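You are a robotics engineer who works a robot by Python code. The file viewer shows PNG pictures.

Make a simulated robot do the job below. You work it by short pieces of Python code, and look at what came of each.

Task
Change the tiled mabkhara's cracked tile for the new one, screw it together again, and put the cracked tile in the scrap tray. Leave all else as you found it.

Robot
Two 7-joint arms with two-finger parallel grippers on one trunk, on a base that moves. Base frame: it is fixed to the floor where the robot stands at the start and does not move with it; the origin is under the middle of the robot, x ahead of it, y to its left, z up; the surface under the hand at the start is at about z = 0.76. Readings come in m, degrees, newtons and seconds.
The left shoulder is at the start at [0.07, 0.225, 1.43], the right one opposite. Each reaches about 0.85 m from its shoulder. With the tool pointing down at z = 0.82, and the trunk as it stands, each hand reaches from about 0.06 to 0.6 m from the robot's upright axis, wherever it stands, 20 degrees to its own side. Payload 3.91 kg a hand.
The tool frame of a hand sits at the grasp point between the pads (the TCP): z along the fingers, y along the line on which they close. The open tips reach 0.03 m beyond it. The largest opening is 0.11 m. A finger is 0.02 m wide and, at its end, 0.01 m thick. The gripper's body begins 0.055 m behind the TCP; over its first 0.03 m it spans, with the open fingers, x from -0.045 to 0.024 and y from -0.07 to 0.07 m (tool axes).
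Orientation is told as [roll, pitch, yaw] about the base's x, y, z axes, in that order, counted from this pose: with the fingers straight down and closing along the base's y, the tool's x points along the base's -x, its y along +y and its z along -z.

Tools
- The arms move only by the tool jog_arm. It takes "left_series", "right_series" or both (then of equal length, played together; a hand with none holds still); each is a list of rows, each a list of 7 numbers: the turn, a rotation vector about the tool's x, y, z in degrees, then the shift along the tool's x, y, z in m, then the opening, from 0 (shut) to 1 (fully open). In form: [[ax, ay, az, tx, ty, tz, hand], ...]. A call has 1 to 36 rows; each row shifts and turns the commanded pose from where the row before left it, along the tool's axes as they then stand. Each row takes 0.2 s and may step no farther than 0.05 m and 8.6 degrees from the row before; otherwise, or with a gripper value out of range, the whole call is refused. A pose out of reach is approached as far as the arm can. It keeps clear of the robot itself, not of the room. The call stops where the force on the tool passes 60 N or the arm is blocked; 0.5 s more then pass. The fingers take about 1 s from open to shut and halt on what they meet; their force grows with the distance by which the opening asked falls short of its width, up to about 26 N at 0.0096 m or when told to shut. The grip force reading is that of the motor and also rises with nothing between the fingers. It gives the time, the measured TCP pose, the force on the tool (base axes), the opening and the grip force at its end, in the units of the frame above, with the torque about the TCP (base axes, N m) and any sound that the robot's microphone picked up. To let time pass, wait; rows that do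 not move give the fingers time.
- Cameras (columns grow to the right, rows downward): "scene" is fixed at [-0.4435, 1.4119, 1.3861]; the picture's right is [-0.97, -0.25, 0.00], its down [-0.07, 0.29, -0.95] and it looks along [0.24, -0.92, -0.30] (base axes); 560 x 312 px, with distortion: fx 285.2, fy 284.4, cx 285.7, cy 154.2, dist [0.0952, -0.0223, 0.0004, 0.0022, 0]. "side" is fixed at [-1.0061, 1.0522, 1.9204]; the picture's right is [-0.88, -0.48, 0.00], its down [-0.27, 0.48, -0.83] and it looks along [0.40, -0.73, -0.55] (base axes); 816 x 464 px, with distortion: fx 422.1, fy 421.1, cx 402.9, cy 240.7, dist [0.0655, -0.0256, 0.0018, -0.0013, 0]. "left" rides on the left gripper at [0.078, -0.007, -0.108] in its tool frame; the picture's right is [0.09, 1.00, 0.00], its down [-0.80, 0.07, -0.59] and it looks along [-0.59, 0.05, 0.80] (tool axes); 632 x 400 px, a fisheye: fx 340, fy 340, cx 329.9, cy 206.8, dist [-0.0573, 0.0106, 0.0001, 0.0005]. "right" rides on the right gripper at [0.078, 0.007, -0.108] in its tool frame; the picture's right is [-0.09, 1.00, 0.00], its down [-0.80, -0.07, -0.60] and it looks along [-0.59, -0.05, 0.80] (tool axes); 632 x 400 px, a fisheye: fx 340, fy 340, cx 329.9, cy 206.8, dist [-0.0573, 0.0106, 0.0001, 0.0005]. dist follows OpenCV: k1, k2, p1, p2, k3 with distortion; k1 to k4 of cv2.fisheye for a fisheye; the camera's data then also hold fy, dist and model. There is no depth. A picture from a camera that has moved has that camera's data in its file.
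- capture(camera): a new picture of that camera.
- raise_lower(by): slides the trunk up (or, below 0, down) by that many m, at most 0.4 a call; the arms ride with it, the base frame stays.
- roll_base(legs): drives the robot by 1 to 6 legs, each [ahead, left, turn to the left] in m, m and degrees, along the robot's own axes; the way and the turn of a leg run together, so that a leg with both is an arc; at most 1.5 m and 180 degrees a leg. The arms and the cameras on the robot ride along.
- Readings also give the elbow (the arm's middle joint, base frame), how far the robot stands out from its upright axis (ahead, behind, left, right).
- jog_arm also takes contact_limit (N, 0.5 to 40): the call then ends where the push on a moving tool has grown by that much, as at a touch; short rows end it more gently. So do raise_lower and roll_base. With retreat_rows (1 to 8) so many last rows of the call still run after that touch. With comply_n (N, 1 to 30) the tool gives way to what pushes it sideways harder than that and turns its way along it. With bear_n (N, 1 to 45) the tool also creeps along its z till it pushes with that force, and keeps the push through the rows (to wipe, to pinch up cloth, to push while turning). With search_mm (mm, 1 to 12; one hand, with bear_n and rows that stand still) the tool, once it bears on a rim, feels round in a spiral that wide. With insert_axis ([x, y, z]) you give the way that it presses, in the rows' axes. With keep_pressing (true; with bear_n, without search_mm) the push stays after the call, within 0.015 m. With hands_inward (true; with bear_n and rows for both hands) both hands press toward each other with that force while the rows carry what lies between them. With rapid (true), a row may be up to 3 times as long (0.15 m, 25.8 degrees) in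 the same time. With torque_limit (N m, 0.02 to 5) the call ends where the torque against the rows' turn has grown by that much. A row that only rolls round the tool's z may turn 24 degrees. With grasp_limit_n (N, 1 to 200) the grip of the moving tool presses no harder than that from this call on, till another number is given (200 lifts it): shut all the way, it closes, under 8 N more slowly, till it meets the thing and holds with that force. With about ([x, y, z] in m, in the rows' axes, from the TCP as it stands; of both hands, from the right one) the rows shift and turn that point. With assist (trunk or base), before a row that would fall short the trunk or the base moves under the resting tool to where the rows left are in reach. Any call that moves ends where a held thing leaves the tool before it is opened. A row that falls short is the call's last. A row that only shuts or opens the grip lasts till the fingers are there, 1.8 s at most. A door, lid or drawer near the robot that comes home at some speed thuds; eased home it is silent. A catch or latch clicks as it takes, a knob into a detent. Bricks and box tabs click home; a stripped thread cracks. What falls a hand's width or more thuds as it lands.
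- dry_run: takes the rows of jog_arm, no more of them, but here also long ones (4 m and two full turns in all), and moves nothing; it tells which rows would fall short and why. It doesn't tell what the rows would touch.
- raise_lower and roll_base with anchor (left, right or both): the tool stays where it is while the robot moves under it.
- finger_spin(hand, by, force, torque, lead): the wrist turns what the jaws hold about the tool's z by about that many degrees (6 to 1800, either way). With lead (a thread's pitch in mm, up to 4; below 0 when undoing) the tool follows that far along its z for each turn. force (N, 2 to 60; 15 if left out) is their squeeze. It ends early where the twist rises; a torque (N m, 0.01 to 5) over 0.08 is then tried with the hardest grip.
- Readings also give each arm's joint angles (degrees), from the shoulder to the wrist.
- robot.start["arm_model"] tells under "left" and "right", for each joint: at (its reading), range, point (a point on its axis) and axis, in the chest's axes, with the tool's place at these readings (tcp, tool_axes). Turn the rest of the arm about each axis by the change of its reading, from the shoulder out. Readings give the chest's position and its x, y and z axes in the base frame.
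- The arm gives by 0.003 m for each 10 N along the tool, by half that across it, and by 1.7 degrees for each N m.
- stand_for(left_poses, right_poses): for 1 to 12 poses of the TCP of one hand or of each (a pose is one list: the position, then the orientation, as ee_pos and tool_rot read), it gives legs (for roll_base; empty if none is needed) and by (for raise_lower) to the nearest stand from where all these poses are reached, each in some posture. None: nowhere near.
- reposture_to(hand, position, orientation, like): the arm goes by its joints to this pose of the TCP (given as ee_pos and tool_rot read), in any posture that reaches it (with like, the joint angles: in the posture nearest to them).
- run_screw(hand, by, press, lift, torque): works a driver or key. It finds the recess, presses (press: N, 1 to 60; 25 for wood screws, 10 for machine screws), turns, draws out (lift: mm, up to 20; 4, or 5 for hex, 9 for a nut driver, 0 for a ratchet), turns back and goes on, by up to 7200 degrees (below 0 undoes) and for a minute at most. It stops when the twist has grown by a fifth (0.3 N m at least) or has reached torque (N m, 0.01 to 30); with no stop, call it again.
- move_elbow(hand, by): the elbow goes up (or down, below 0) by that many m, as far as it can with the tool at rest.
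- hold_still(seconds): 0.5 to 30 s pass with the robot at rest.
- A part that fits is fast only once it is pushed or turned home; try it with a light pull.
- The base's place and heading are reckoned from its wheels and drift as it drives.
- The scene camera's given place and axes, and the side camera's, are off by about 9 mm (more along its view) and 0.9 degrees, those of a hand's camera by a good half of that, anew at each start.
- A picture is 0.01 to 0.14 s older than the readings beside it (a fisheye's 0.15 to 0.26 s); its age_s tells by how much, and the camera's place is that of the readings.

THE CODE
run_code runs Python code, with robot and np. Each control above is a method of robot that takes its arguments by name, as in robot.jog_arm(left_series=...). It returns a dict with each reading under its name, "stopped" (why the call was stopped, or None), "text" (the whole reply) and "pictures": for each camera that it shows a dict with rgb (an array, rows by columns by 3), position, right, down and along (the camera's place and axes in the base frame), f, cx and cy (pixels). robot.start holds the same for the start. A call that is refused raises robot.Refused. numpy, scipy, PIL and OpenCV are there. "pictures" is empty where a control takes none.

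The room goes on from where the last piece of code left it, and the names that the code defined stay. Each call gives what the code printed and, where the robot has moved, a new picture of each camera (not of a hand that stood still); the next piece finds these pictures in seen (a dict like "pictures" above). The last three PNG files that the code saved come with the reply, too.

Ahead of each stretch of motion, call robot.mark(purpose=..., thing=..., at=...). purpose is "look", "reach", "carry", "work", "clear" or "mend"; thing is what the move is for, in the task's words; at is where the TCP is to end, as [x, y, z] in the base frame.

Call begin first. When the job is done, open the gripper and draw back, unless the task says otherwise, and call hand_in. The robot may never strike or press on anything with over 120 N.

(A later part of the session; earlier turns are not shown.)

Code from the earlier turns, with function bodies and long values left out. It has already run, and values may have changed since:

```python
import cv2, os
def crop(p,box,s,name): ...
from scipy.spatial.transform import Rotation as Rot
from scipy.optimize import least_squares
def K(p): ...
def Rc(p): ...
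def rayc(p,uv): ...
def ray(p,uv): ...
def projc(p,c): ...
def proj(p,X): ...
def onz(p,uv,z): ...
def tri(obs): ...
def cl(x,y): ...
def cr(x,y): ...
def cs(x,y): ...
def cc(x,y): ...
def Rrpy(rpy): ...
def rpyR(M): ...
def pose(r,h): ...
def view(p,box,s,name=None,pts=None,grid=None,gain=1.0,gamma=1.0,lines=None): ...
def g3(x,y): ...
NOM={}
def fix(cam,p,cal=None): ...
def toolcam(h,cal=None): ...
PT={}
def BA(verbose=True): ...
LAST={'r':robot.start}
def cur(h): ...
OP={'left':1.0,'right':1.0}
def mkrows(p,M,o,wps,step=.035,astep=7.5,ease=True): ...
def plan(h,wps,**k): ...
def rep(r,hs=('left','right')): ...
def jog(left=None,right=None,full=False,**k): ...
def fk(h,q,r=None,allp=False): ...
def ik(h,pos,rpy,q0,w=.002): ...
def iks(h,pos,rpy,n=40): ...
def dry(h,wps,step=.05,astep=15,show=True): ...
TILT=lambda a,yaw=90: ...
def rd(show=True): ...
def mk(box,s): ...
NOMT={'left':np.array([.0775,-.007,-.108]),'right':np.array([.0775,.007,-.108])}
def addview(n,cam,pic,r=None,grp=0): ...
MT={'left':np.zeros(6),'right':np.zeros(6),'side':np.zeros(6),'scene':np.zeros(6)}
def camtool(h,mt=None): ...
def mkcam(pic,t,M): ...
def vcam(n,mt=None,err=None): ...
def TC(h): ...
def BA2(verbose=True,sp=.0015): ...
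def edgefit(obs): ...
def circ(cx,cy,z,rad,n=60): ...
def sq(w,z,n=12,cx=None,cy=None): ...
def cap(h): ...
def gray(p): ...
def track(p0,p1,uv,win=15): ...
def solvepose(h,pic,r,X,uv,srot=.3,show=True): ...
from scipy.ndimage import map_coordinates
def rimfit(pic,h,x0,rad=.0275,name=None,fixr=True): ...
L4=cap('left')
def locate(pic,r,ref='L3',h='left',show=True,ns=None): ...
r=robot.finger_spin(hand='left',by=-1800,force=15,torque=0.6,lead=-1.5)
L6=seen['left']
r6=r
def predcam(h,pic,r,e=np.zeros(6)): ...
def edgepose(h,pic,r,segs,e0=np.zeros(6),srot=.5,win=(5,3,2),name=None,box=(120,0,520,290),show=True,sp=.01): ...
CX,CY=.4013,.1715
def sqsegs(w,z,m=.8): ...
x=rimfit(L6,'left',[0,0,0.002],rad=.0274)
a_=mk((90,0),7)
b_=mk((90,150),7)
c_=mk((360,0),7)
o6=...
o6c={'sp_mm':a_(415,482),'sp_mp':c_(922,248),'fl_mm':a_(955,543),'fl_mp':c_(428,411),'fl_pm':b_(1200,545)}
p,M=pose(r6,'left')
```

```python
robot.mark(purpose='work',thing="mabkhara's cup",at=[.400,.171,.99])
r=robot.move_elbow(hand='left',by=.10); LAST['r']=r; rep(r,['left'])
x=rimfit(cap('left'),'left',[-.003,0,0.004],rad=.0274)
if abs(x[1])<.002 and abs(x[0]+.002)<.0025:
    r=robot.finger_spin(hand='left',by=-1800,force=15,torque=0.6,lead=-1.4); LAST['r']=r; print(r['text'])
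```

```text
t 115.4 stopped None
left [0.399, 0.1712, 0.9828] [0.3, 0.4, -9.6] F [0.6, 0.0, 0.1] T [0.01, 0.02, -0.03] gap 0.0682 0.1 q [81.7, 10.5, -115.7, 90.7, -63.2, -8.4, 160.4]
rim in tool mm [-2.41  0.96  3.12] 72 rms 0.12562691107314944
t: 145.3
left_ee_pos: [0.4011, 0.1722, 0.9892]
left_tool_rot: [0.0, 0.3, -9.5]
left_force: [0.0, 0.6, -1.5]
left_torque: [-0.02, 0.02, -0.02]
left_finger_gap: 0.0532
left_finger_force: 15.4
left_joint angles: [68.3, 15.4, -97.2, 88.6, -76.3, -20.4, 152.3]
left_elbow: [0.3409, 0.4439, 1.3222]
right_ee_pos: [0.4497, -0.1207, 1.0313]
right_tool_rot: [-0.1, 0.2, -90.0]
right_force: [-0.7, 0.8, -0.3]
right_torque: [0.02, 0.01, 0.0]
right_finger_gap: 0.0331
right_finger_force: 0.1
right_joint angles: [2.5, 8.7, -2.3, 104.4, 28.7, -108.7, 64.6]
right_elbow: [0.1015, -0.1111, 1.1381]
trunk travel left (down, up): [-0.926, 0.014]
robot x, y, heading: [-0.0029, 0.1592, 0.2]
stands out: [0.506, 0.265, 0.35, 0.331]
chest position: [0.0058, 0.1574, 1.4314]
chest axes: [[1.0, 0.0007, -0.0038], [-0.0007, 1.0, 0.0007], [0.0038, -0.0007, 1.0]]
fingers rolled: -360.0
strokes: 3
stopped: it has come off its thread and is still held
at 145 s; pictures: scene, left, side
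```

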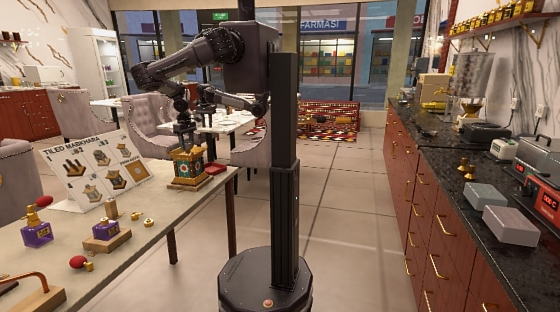

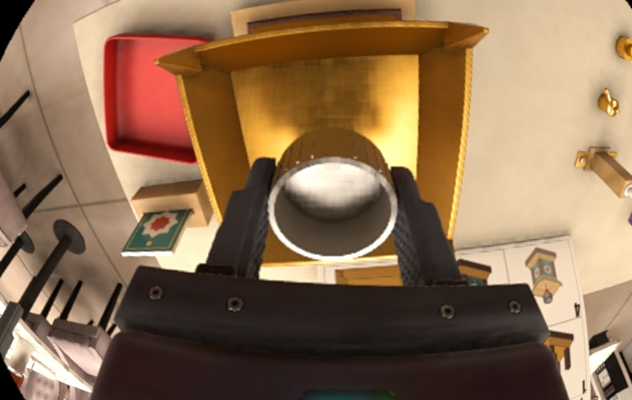

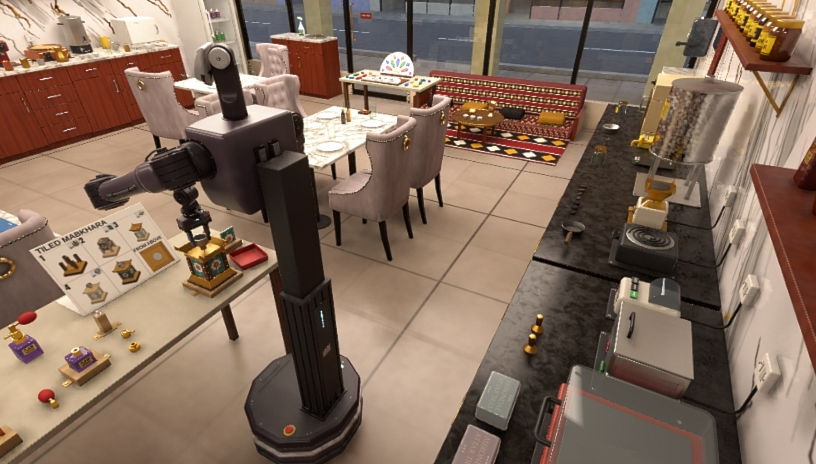

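```python
L7=seen['left']; r7=r
x7=rimfit(L7,'left',[-.002,0,0.003],rad=.0274)
o7={**o6,**o6c}; uv=track(L6,L7,list(o7.values()),win=19)
e,c=solvepose('left',L7,r7,[PT[n] for n in o7],uv); p,M=pose(r7,'left'); print('cup',p+e[:3]+M@x7)
OP['left']=0.
robot.mark(purpose='carry',thing="mabkhara's cup",at=[.401,.172,1.045])
r=jog(plan('left',[(p+[0,0,.012],None,0,1),(p+[0,0,.056],None,0,2)]),grasp_limit_n=18)
view(cap('scene'),(155,105,235,200),11,'a.png',gamma=.8)
view(cap('side'),(165,195,260,300),10,'b.png',gamma=.8)
view(cap('left'),(200,0,460,280),4,'c.png',gamma=.8)
```

```text
rim in tool mm [-2.63  0.25  5.33] 72 rms 0.12750217552701462
left true-reading mm [-0.8 -0.8  1.3] deg [ 0.11  0.31 -0.09] res [-2.0, -9.4, 0.6, -0.2, -0.1, -0.3, -0.0, -0.1, 0.9, -0.3, -38.3, 28.1, -0.2, -1.8, 0.0, -0.3, 8.4, 2.3, -1.4, 0.7, 0.6, 12.5]
cup [0.4029 0.1712 0.9852]
t 146.8 stopped stopped in row 3 (left hand): the held thing left the tool; the commanded pose is now the measured one
left [0.3996, 0.1755, 1.0438] [0.0, 0.3, -9.5] F [-0.2, -0.2, -0.5] T [-0.02, -0.04, 0.01] gap 0.0338 0.0 q [81.0, 16.2, -102.3, 97.4, -76.5, -10.2, 161.2]
at 148 s; pictures: scene, left, side, a.png, b.png, c.png
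```

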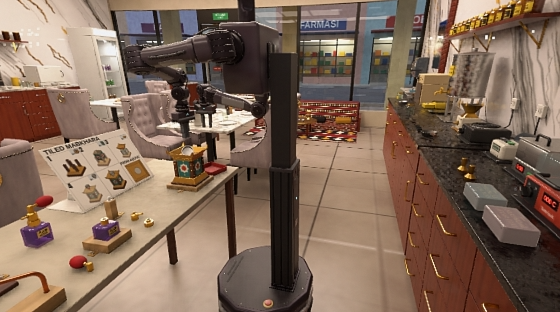

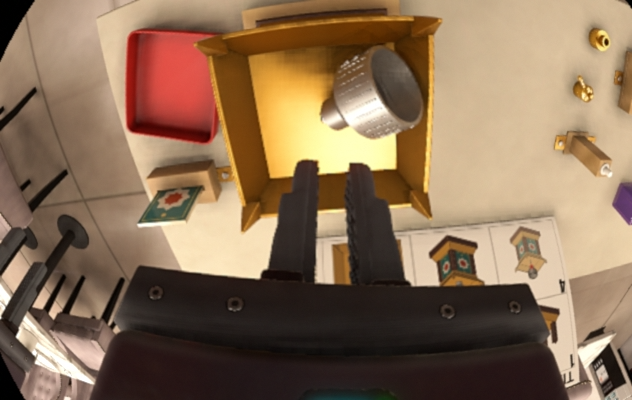

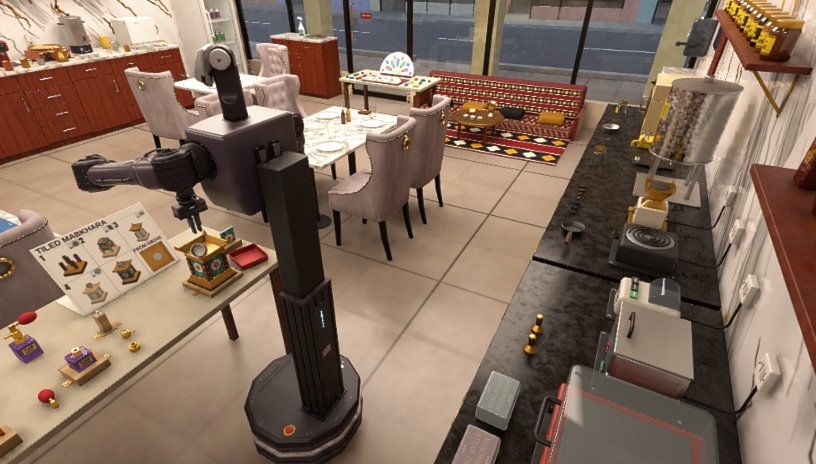

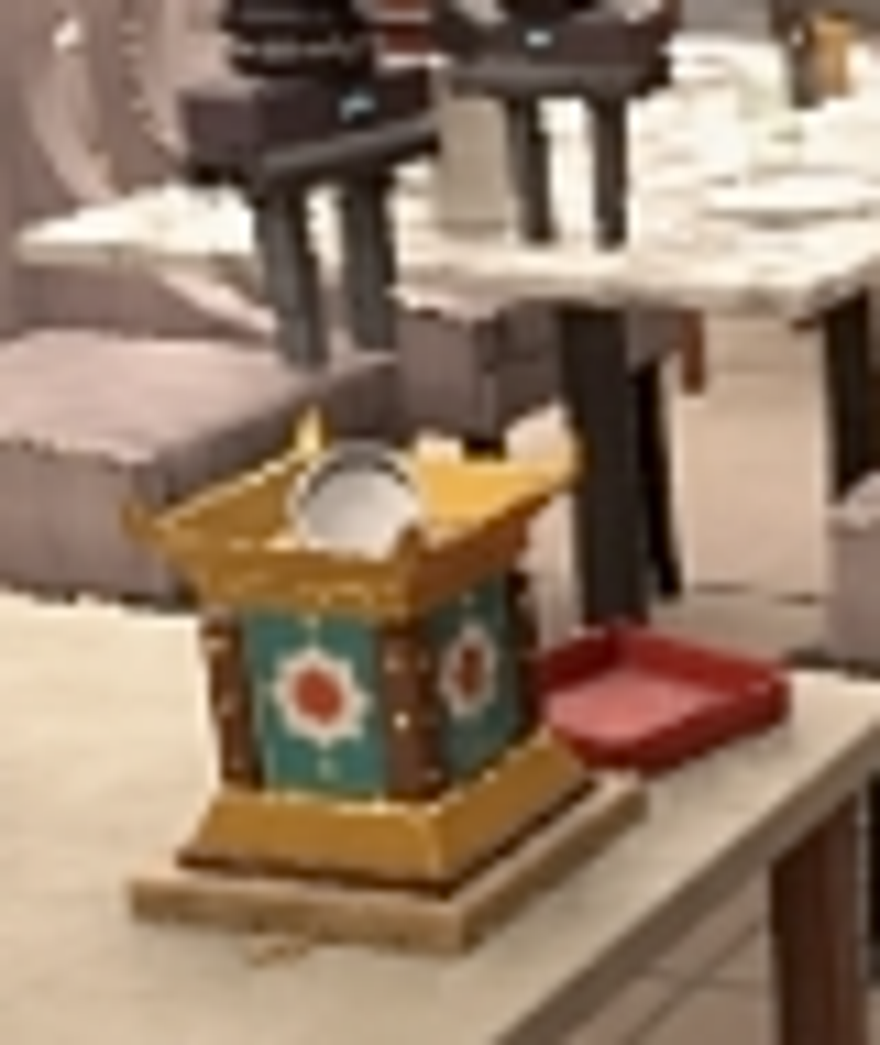

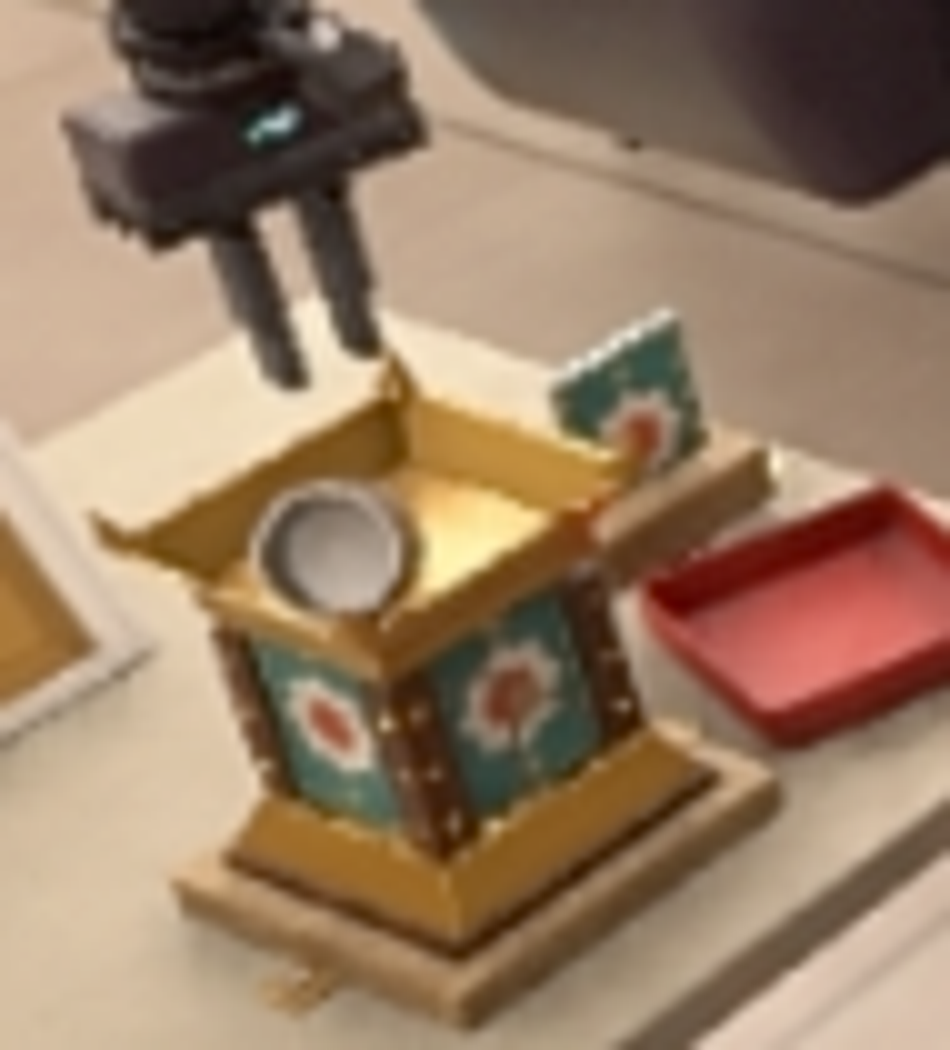

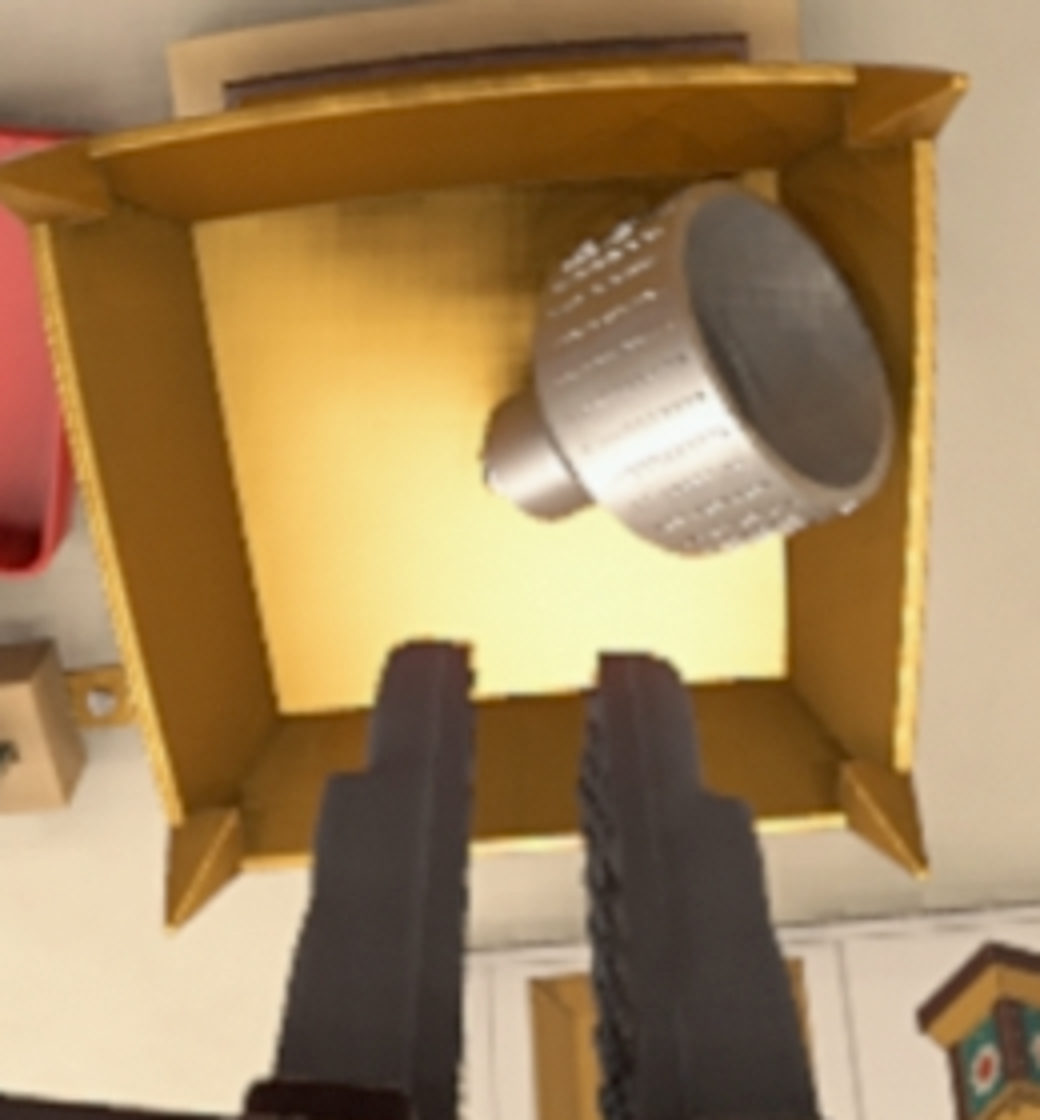

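```python
print(r['text'])
r8=r; L8=cap('left'); S8=cap('side'); C8=cap('scene')
view(L8,(300,30,440,150),9,'a.png',grid=10,gamma=.9)
view(L8,(120,0,290,250),5,'b.png',grid=20,gamma=.9)
```

```text
t: 146.8
left_ee_pos: [0.3996, 0.1755, 1.0438]
left_tool_rot: [0.0, 0.3, -9.5]
left_force: [-0.2, -0.2, -0.5]
left_torque: [-0.02, -0.04, 0.01]
left_finger_gap: 0.0338
left_finger_force: 0.0
left_joint angles: [81.0, 16.2, -102.3, 97.4, -76.5, -10.2, 161.2]
left_elbow: [0.3606, 0.451, 1.3805]
right_ee_pos: [0.4497, -0.1207, 1.0314]
right_tool_rot: [-0.1, 0.1, -90.0]
right_force: [0.0, -0.4, 0.4]
right_torque: [0.01, 0.01, 0.01]
right_finger_gap: 0.0331
right_finger_force: 0.0
right_joint angles: [2.7, 8.9, -2.4, 104.8, 28.7, -109.2, 64.8]
right_elbow: [0.1037, -0.1113, 1.1342]
left joints allow a turn about the tool's z of: [360.0, -10.0]
trunk travel left (down, up): [-0.924, 0.016]
robot x, y, heading: [-0.0029, 0.1592, 0.2]
stands out: [0.506, 0.265, 0.352, 0.331]
chest position: [0.0061, 0.1591, 1.4287]
chest axes: [[1.0, 0.0007, -0.0037], [-0.0007, 1.0, 0.0007], [0.0037, -0.0007, 1.0]]
stopped in row 3 (left hand): the held thing left the tool; the commanded pose is now the measured one
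at 148 s; pictures: a.png, b.png
```

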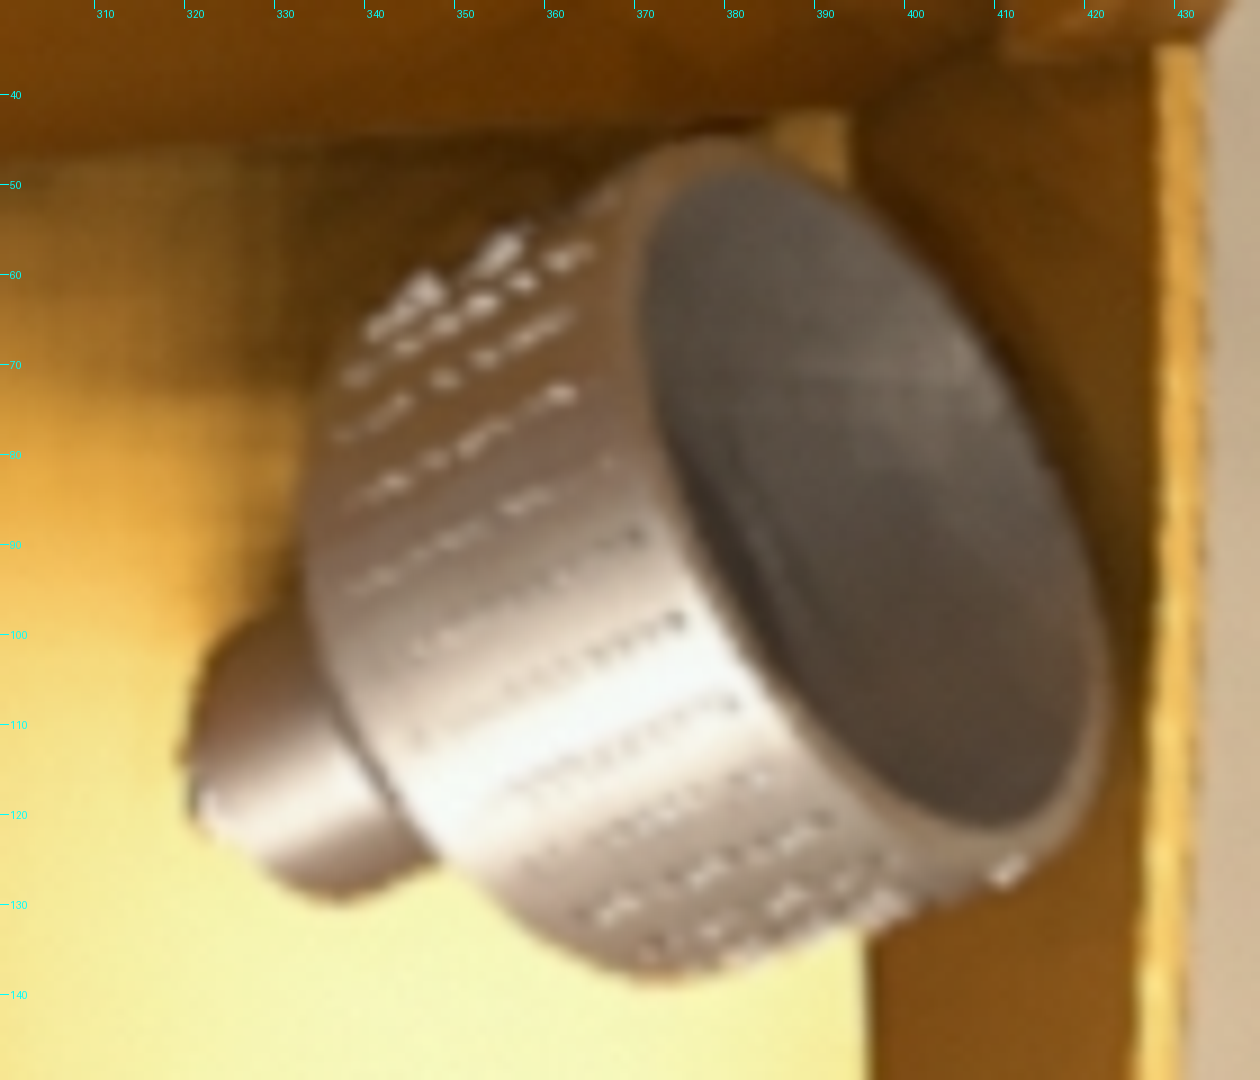

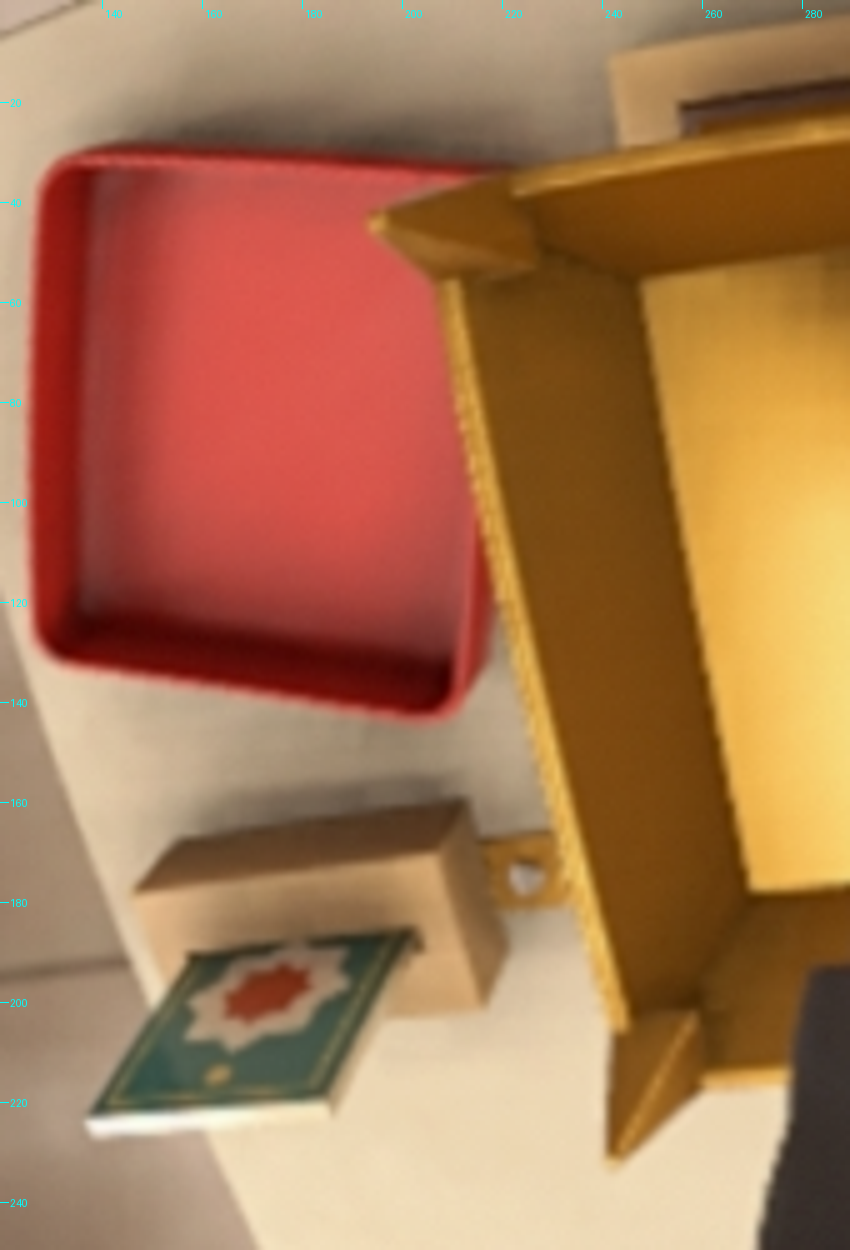

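```python
a_=mk((300,30),9); b_=mk((120,0),5); c_=mk((200,0),4)
o8={'b_mm':b_(608,60),'st_a':b_(134,892),'tile_bm':b_(188,956),'tile_bp':b_(415,929),'tile_m':b_(86,1115),'tile_p':b_(330,1100),'sp_mm':b_(373,223),'fl_mm':b_(640,280),'fl_pm':b_(751,893),'sp_pm':b_(612,1163),'sp_mp':c_(962,81),'sp_pp':c_(924,874),'fl_mp':a_(850,110),'fl_pp':c_(787,677)}
e8,cam8=solvepose('left',L8,r8,[PT[n] for n in o8],np.array(list(o8.values())))
# inner radius from L4
tc=mkcam(L4,*camtool('left'))
inner=[a_(*u) for u in [(720,167),(660,215),(640,300),(655,410),(700,550),(770,680),(870,785),(985,828),(1060,785),(1090,680),(1065,540),(1000,400),(900,265),(800,188)]]
outer=[a_(*u) for u in [(715,133),(800,152),(1110,690),(1095,790),(1050,845)]]
bot=[a_(*u) for u in [(305,480),(305,570),(335,690),(400,805),(510,915),(590,965),(660,984)]]
stem=[a_(*u) for u in [(205,660),(190,740),(200,820),(270,882),(335,906),(245,618)]]
def frame(ax):
    ax=ax/np.linalg.norm(ax); u=np.cross(ax,[0,0,1.]); u/=np.linalg.norm(u); return u,np.cross(ax,u),ax
def circ3(c,ax,rad,n=90):
    u,v,w=frame(ax); a=np.linspace(0,2*np.pi,n); return c+rad*(np.outer(np.cos(a),u)+np.outer(np.sin(a),v))
def axv(x): return np.array([np.sin(x[3])*np.cos(x[4]),np.sin(x[3])*np.sin(x[4]),np.cos(x[3])])
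def dcurve(cam,C,uv):
    Q=proj(cam,C); A=Q[:-1];B=Q[1:]; out=[]
    for u in np.array(uv):
        t=np.clip(((u-A)*(B-A)).sum(1)/((B-A)**2).sum(1),0,1); D=A+(B-A)*t[:,None]-u; i=np.linalg.norm(D,axis=1).argmin(); n=(B-A)[i]; out.append((D[i,0]*n[1]-D[i,1]*n[0])/np.linalg.norm(n))
    return out
Sc,Cc=fix('side',S8,MT),fix('scene',C8,MT)
sc=mk((165,195),10)(325,548); cc_=mk((155,105),11)(358,505)
def f(x):
    ax=axv(x); c=x[:3]
    return np.r_[dcurve(cam8,circ3(c,ax,x[5]),inner),dcurve(cam8,circ3(c,ax,.0274),outer),dcurve(cam8,circ3(c-ax*x[6],ax,.0274),bot),dcurve(cam8,circ3(c-ax*x[7],ax,.011),stem),proj(Sc,c)[0]-sc,(proj(Cc,c)[0]-cc_),(x[5]-.0245)/.0005,(x[7]-.056)/.001]
o=least_squares(f,[.38,.205,.955,1.0,2.0,.0245,.025,.0566],x_scale=[.001]*3+[.02]*2+[.001]*3,loss='soft_l1'); x=o.x; cupc=x[:3]; cupax=axv(x)
print(x,np.degrees(x[3:5]),o.fun.round(1)); print('axis',cupax,'stem end',cupc-cupax*x[7])
ls=[circ3(cupc,cupax,x[5]),circ3(cupc,cupax,.0274),circ3(cupc-cupax*x[6],cupax,.0274),circ3(cupc-cupax*x[7],cupax,.011)]
print([l[:,2].min() for l in ls])
view(L8,(300,30,440,150),8,'a.png',lines=[proj(cam8,l) for l in ls+[circ(CX,CY,.918,.004),circ(CX,CY,.927,.004)]])
view(S8,(165,215,260,300),10,'b.png',lines=[proj(Sc,l) for l in ls[:2]])
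```

```text
left true-reading mm [-0.5 -1.4  1.6] deg [ 0.22  0.31 -0.12] res [-0.1, -0.7, 0.3, 0.2, 0.2, -0.6, -0.0, -0.0, 0.3, 0.1, -0.5, 0.1, -0.2, -0.6, 0.6, 0.2, 0.2, -0.2, -0.2, 0.5, 0.0, 0.1, 0.2, 0.2, -0.3, 0.4, -0.5, -0.7]
[0.3709 0.2165 0.9575 1.053  2.1637 0.0244 0.0272 0.0569] [ 60.333  123.9721] [ 0.4 -0.3 -0.3 -0.6 -0.   0.6  0.4 -0.4 -0.2  0.7  0.4 -0.2 -0.4 -0.2 -0.3  0.3  0.4 -0.1 -1.3 -0.9  0.1  0.9  0.7 -0.4 -0.5 -0.5 -0.3 -0.4  1.5
  0.4  1.2  1.8  0.4  0.3  0.2 -0.1 -0.3  0.9]
axis [-0.4855  0.7206  0.495 ] stem end [0.3985 0.1755 0.9293]
[np.float64(0.9363285583359892), np.float64(0.9336892670573592), np.float64(0.9202443853950681), np.float64(0.9197764572136583)]
at 148 s; pictures: a.png, b.png
```

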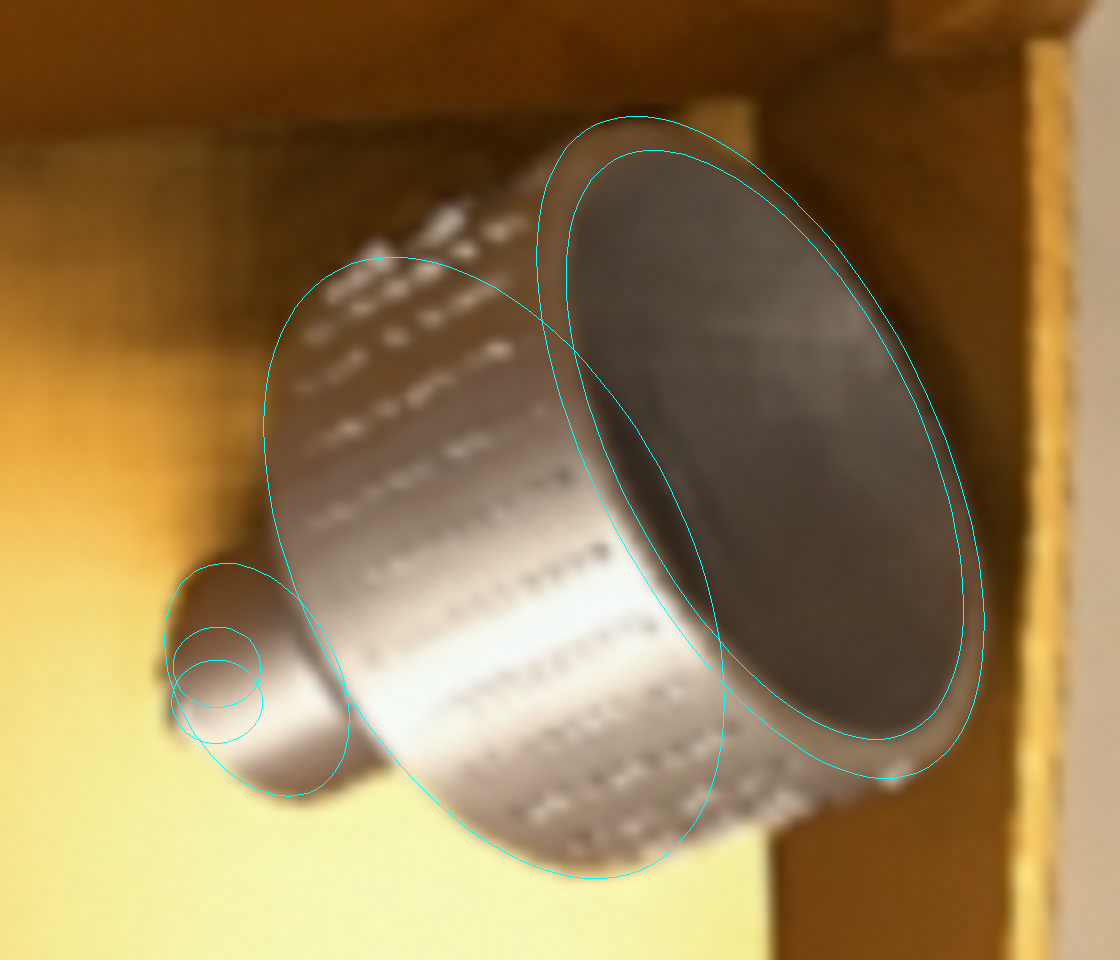

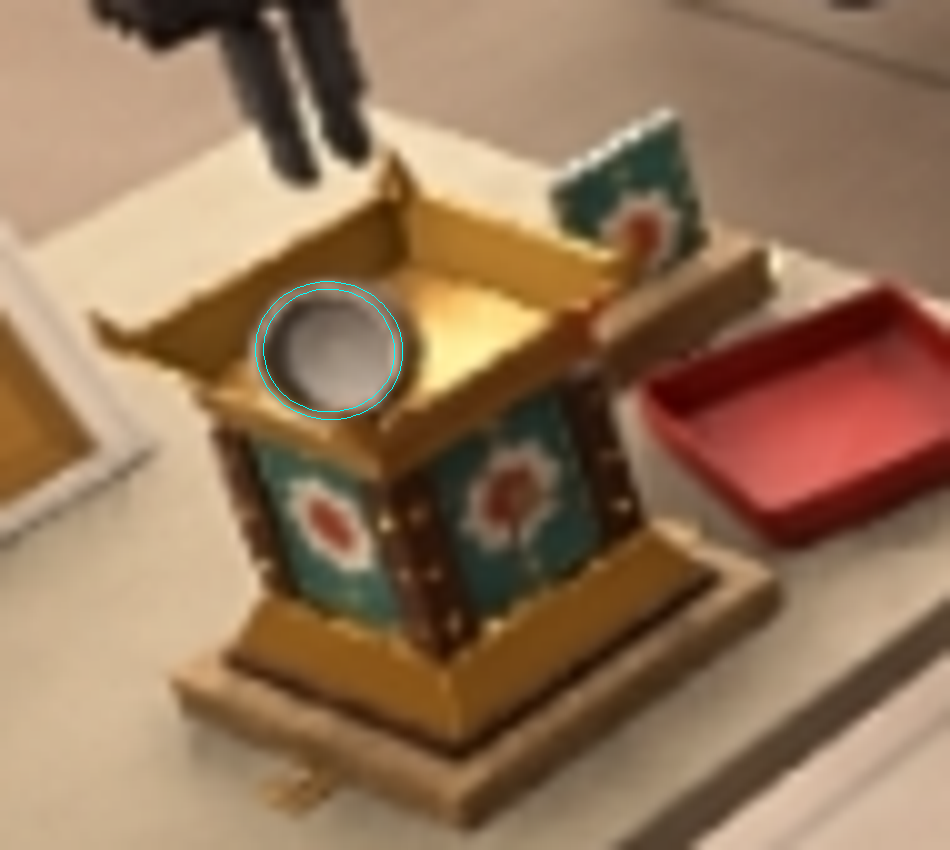

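```python
def boxpts(x0,x1,y0,y1,z0,z1,s=.002):
    g=lambda a,b:np.linspace(a,b,max(2,int(abs(b-a)/s)+1))
    return np.array(np.meshgrid(g(x0,x1),g(y0,y1),g(z0,z1))).reshape(3,-1).T
# finger outline from the picture
tc=mkcam(L8,*camtool('left'))
for uv in [(470,645),(392,655),(370,772),(328,778),(268,1075)]:
    o_,d_=ray(tc,c_(*uv)); print(uv,o_+d_*(.0092-o_[0])/d_[0])
from scipy.spatial import cKDTree
W=[]
for t in np.linspace(0,1,16):
    for th in (0,.003): W.append(sq(.051+.018*t+th,.918+.024*t,70))
for w in np.arange(0.002,.051,.002): W.append(sq(w,.918,50))
for sx in(-1,1):
  for sy in(-1,1):
    for t in np.linspace(0,1,10): W.append(sq(.005*(1-t)+.001,.942+.0185*t,5,CX+sx*(.067+.0045*t),CY+sy*(.067+.0045*t)))
W=np.vstack(W); WT=cKDTree(W)
def handpts(g,body=True):
    A=[]
    for s in(-1,1):
        A.append(boxpts(-.01,.01,s*g/2,s*(g/2+.011),.013,.03)); A.append(boxpts(-.011,.011,s*g/2,s*(g/2+.017),-.055,.013))
    if body: A.append(boxpts(-.045,.026,-.075,.075,-.085,-.055,.005))
    return np.vstack(A)
def clear(p,M,g,back=(0,)):
    H=handpts(g); return min(WT.query(p-M[:,2]*b+H@M.T)[0].min() for b in back)
cc0=cupc-[0,0,.001]
az=np.arctan2(cupax[1],cupax[0]); hz=np.array([np.cos(az),np.sin(az),0]); up=np.array([0,0,1.])
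def graspM(tau):
    t=np.radians(tau); z=-(np.sin(t)*hz+np.cos(t)*up); x=np.cos(t)*hz-np.sin(t)*up; return np.c_[x,np.cross(z,x),z]
for tau in (0,20,30,40,50,60):
    M=graspM(tau); best=None
    for s in (.014,.017):
      for dx in (0,-.003):
        for dz in (.018,.021):
            mid=cc0-cupax*s; p=mid-M[:,2]*dz+M[:,0]*dx
            print(tau,s,dx,dz,round(clear(p,M,.066)*1000,1),end=' | ')
    print(rpyR(M).round(1))
```

```text
(470, 645) [ 0.0092 -0.0076  0.0295]
(392, 655) [ 0.0092 -0.0162  0.026 ]
(370, 772) [ 0.0092 -0.0166  0.0026]
(328, 778) [ 0.0092 -0.0206  0.0012]
(268, 1075) [ 0.0092 -0.021  -0.038 ]
0 0.014 0 0.018 0.6 | 0 0.014 0 0.021 0.4 | 0 0.014 -0.003 0.018 0.6 | 0 0.014 -0.003 0.021 2.2 | 0 0.017 0 0.018 0.6 | 0 0.017 0 0.021 1.0 | 0 0.017 -0.003 0.018 1.2 | 0 0.017 -0.003 0.021 3.0 | [  0.   0. -56.]
20 0.014 0 0.018 0.9 | 20 0.014 0 0.021 1.2 | 20 0.014 -0.003 0.018 2.4 | 20 0.014 -0.003 0.021 3.4 | 20 0.017 0 0.018 1.0 | 20 0.017 0 0.021 1.8 | 20 0.017 -0.003 0.018 2.7 | 20 0.017 -0.003 0.021 4.0 | [  0. -20. -56.]
30 0.014 0 0.018 1.4 | 30 0.014 0 0.021 1.8 | 30 0.014 -0.003 0.018 3.3 | 30 0.014 -0.003 0.021 4.2 | 30 0.017 0 0.018 1.8 | 30 0.017 0 0.021 2.4 | 30 0.017 -0.003 0.018 3.6 | 30 0.017 -0.003 0.021 4.5 | [  0. -30. -56.]
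40 0.014 0 0.018 2.3 | 40 0.014 0 0.021 2.9 | 40 0.014 -0.003 0.018 4.6 | 40 0.014 -0.003 0.021 5.0 | 40 0.017 0 0.018 2.6 | 40 0.017 0 0.021 3.2 | 40 0.017 -0.003 0.018 4.8 | 40 0.017 -0.003 0.021 5.3 | [  0. -40. -56.]
50 0.014 0 0.018 2.4 | 50 0.014 0 0.021 3.0 | 50 0.014 -0.003 0.018 4.7 | 50 0.014 -0.003 0.021 5.7 | 50 0.017 0 0.018 1.1 | 50 0.017 0 0.021 2.8 | 50 0.017 -0.003 0.018 3.3 | 50 0.017 -0.003 0.021 5.1 | [  0. -50. -56.]
60 0.014 0 0.018 0.7 | 60 0.014 0 0.021 2.1 | 60 0.014 -0.003 0.018 3.2 | 60 0.014 -0.003 0.021 4.6 | 60 0.017 0 0.018 0.1 | 60 0.017 0 0.021 0.7 | 60 0.017 -0.003 0.018 1.9 | 60 0.017 -0.003 0.021 3.2 | [  0. -60. -56.]
at 148 s; pictures: none, as the robot has not moved
```

```python
def handpts(g,body=True):
    A=[]
    for s in(-1,1):
        A.append(boxpts(-.01,.01,s*g/2,s*(g/2+.0095),.002,.03)); A.append(boxpts(-.011,.011,s*g/2,s*(g/2+.014),-.055,.002))
    if body: A.append(boxpts(-.045,.026,-.075,.075,-.085,-.055,.005))
    return np.vstack(A)
MG=graspM(45); mid=cc0-cupax*.015; PG=mid-MG[:,2]*.018-MG[:,0]*.002
CUPW=cKDTree(np.vstack([circ3(cc0-cupax*s,cupax,.0274) for s in np.arange(0,.028,.002)]))
pre=PG-MG[:,2]*.05
p,M=cur('left'); err=e8[:3]
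wps=[(PG-MG[:,2]*.08-err,graspM(35),.62,6),(pre-err,MG,.62,2)]
rows=plan('left',wps,); 
def simulate(p,M,rows):
    out=[]
    for r_ in rows:
        p=p+M@np.array(r_[3:6]); M=M@Rot.from_rotvec(np.radians(r_[:3])).as_matrix(); out.append((p,M,r_[6]*.11))
    return out
OP['left']=.31; rows=plan('left',wps+[(PG-err,MG,.62,5)])
for p_,M_,g in simulate(p+err,M,rows):
    H=p_+handpts(g)@M_.T; print(p_,round(g,3),'crown',round(WT.query(H)[0].min()*1000,1),'cup',round(CUPW.query(H)[0].min()*1000,1),round(np.linalg.norm(rows[0][:3]),1))
MP=graspM(-15)
full=plan('left',wps+[(PG-err,MG,.62,2),(PG+[-.005,.008,.05],MG,None,2),((.43,.35,.98),graspM(15),None,4),((.45,.37,.815),MP,None,5)])
print(robot.dry_run(left_series=full)['text'])
```

```text
[0.3893 0.1888 1.0411] 0.04 crown 71.0 cup 30.2 9.6
[0.3795 0.2034 1.0368] 0.045 crown 62.2 cup 28.4 9.6
[0.3697 0.218  1.0326] 0.051 crown 56.8 cup 28.4 9.6
[0.3599 0.2327 1.0283] 0.057 crown 52.2 cup 30.3 9.6
[0.35   0.2473 1.024 ] 0.063 crown 39.4 cup 37.1 9.6
[0.3402 0.262  1.0198] 0.068 crown 32.0 cup 49.7 9.6
[0.3462 0.2532 1.0092] 0.068 crown 26.4 cup 35.6 9.6
[0.3521 0.2444 0.9986] 0.068 crown 28.2 cup 22.4 9.6
[0.356  0.2385 0.9915] 0.068 crown 21.2 cup 13.9 9.6
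[0.36   0.2326 0.9844] 0.068 crown 14.2 cup 7.4 9.6
[0.3639 0.2268 0.9774] 0.068 crown 7.2 cup 6.7 9.6
[0.3679 0.2209 0.9703] 0.068 crown 5.4 cup 6.7 9.6
[0.3718 0.2151 0.9632] 0.068 crown 4.8 cup 6.7 9.6
every row is in reach
at 148 s; pictures: scene, side
```

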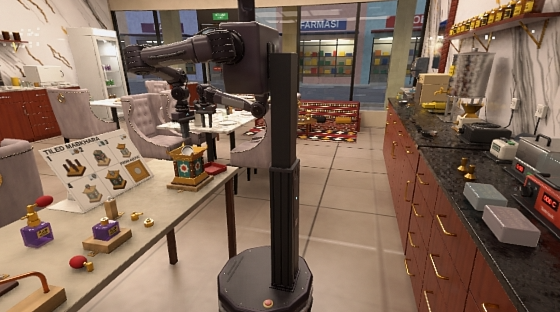

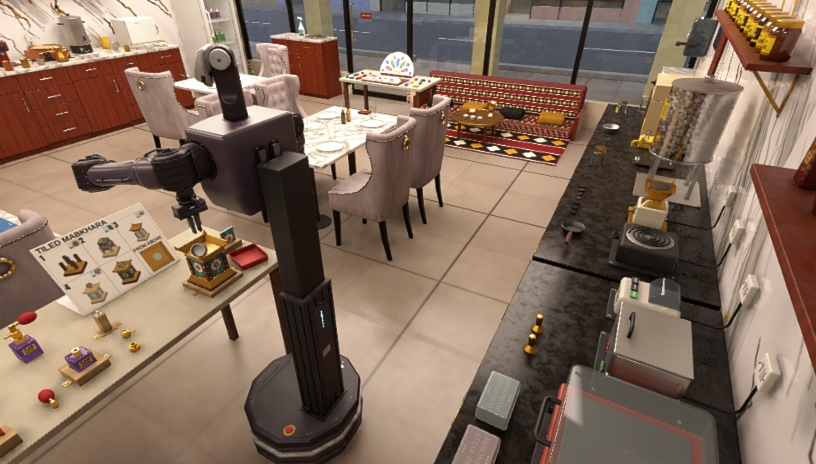

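```python
robot.mark(purpose='mend',thing="mabkhara's cup",at=list(PG))
wps=[(PG-MG[:,2]*.075-err,graspM(38),.62,7),(PG-MG[:,2]*.045-err,MG,.62,2)]
r=jog(plan('left',wps),grasp_limit_n=200); r9=r
L9=cap('left')
view(L9,(160,0,520,300),4,'a.png',grid=20,gamma=.9)
```

```text
t 150.5 stopped None
left [0.3582, 0.2419, 0.9938] [-0.2, -45.0, -56.1] F [0.0, -1.2, 0.1] T [0.01, 0.0, 0.0] gap 0.0686 0.2 q [64.5, 59.0, -123.1, 120.1, 5.0, -20.4, 58.4]
at 151 s; pictures: scene, left, side, a.png
```

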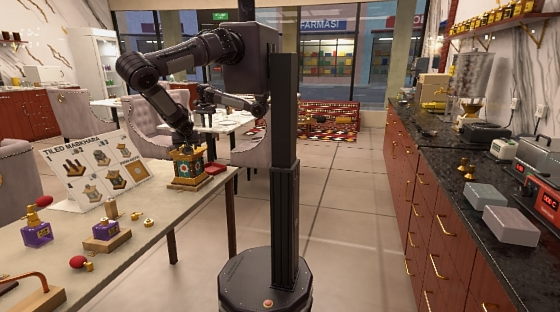

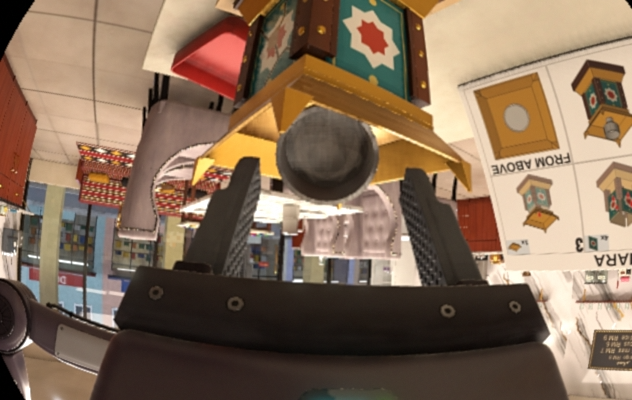

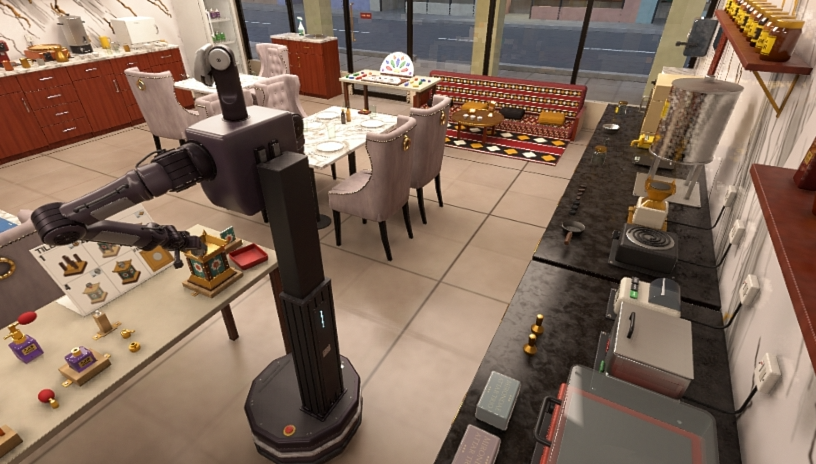

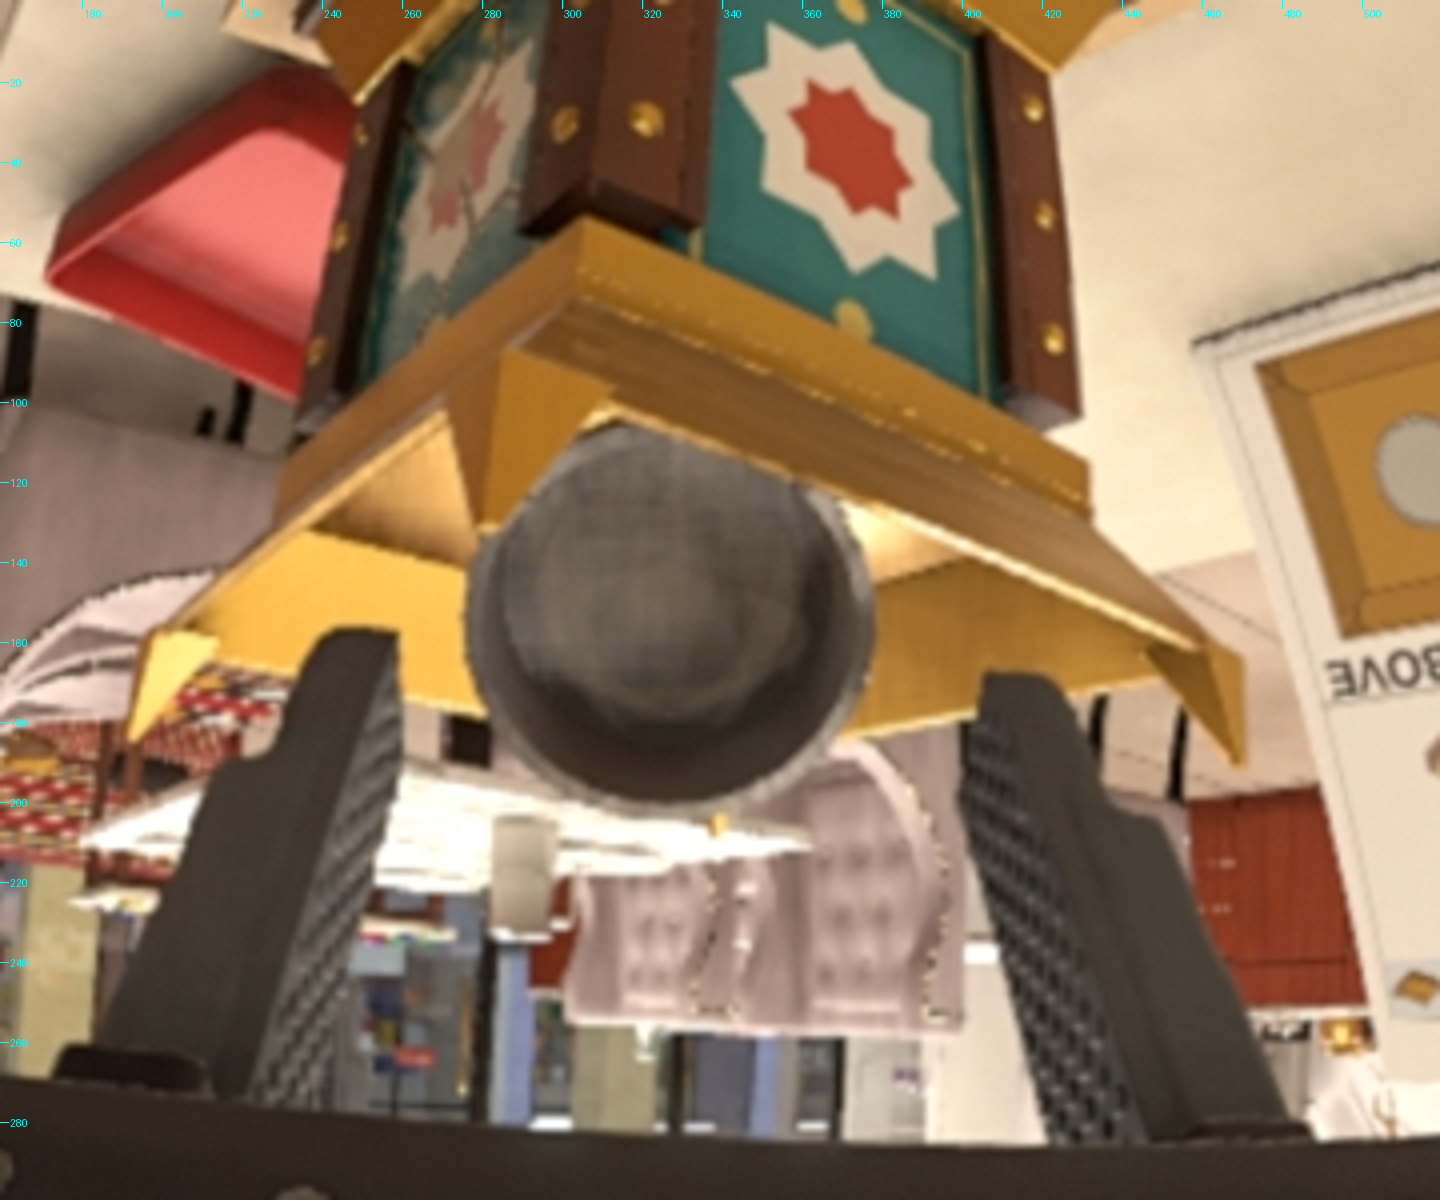

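```python
a_=mk((160,0),4)
o9={'sp_mp':a_(486,529),'sp_pp':a_(1240,764),'sp_mm':a_(131,738),'sp_pm':a_(717,836),'fl_pp':a_(968,560),'fl_mm':a_(308,532),'b_mm':a_(224,28)}
e9,cam9=solvepose('left',L9,r9,[PT[n] for n in o9],np.array(list(o9.values())))
rim9=[a_(*u) for u in [(464,610),(480,690),(530,762),(600,805),(670,817),(760,795),(830,740),(868,670),(876,610),(862,545),(480,535)]]
def f(x):
    ax=axv(x); c=x[:3]
    return np.r_[dcurve(cam8,circ3(c,ax,x[5]),inner),dcurve(cam8,circ3(c,ax,.0274),outer),dcurve(cam8,circ3(c-ax*x[6],ax,.0274),bot),dcurve(cam8,circ3(c-ax*x[7],ax,.011),stem),np.array(dcurve(cam9,circ3(c,ax,.0274),rim9))*2,(x[5]-.0245)/.0005,(x[7]-.056)/.001]
o=least_squares(f,[*cupc,1.053,2.1637,.0245,.027,.0566],x_scale=[.001]*3+[.02]*2+[.001]*3,loss='soft_l1'); x=o.x; cupc=x[:3]; cupax=axv(x)
print(x,np.degrees(x[3:5]),o.fun.round(1))
p,M=cur('left'); pt=p+e9[:3]; Mt=Rot.from_rotvec(e9[3:]).as_matrix()@M
mid=cupc-cupax*.015; print('mid in tool',Mt.T@(mid-pt),'axis',Mt.T@cupax)
PG=mid-MG[:,2]*.018-MG[:,0]*.002; d=Mt.T@(PG-pt); print(d,clear(PG,Mt,.0686))
```

```text
left true-reading mm [-4.3  6.1 -1.6] deg [ 0.05  0.06 -0.09] res [0.1, 0.1, -0.7, 0.8, 0.5, 0.1, -0.1, 0.0, 26.0, -8.8, -3.4, -2.1, -0.1, 0.4]
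[0.3715 0.2169 0.955  1.0518 2.1669 0.0246 0.0279 0.0578] [ 60.2637 124.1527] [ 0.4 -0.3 -0.4 -0.6 -0.1  0.6  0.5 -0.1  0.   0.8  0.4 -0.2 -0.3 -0.2  0.2  0.6  0.6  0.3 -0.6 -1.  -0.   0.8  0.6 -0.3 -0.3 -0.1 -0.  -0.3  1.5
  0.5  1.3  2.1 -0.5 -1.1 -0.6  0.4  0.6 -0.2 -0.5 -0.3 -0.3 -0.8  0.1  0.2  1.8]
mid in tool [-0.0029 -0.0023  0.066 ] axis [ 0.2646 -0.0088 -0.9643]
[-0.0049 -0.0024  0.048 ] 0.004126680180010177
at 151 s; pictures: none, as the robot has not moved
```

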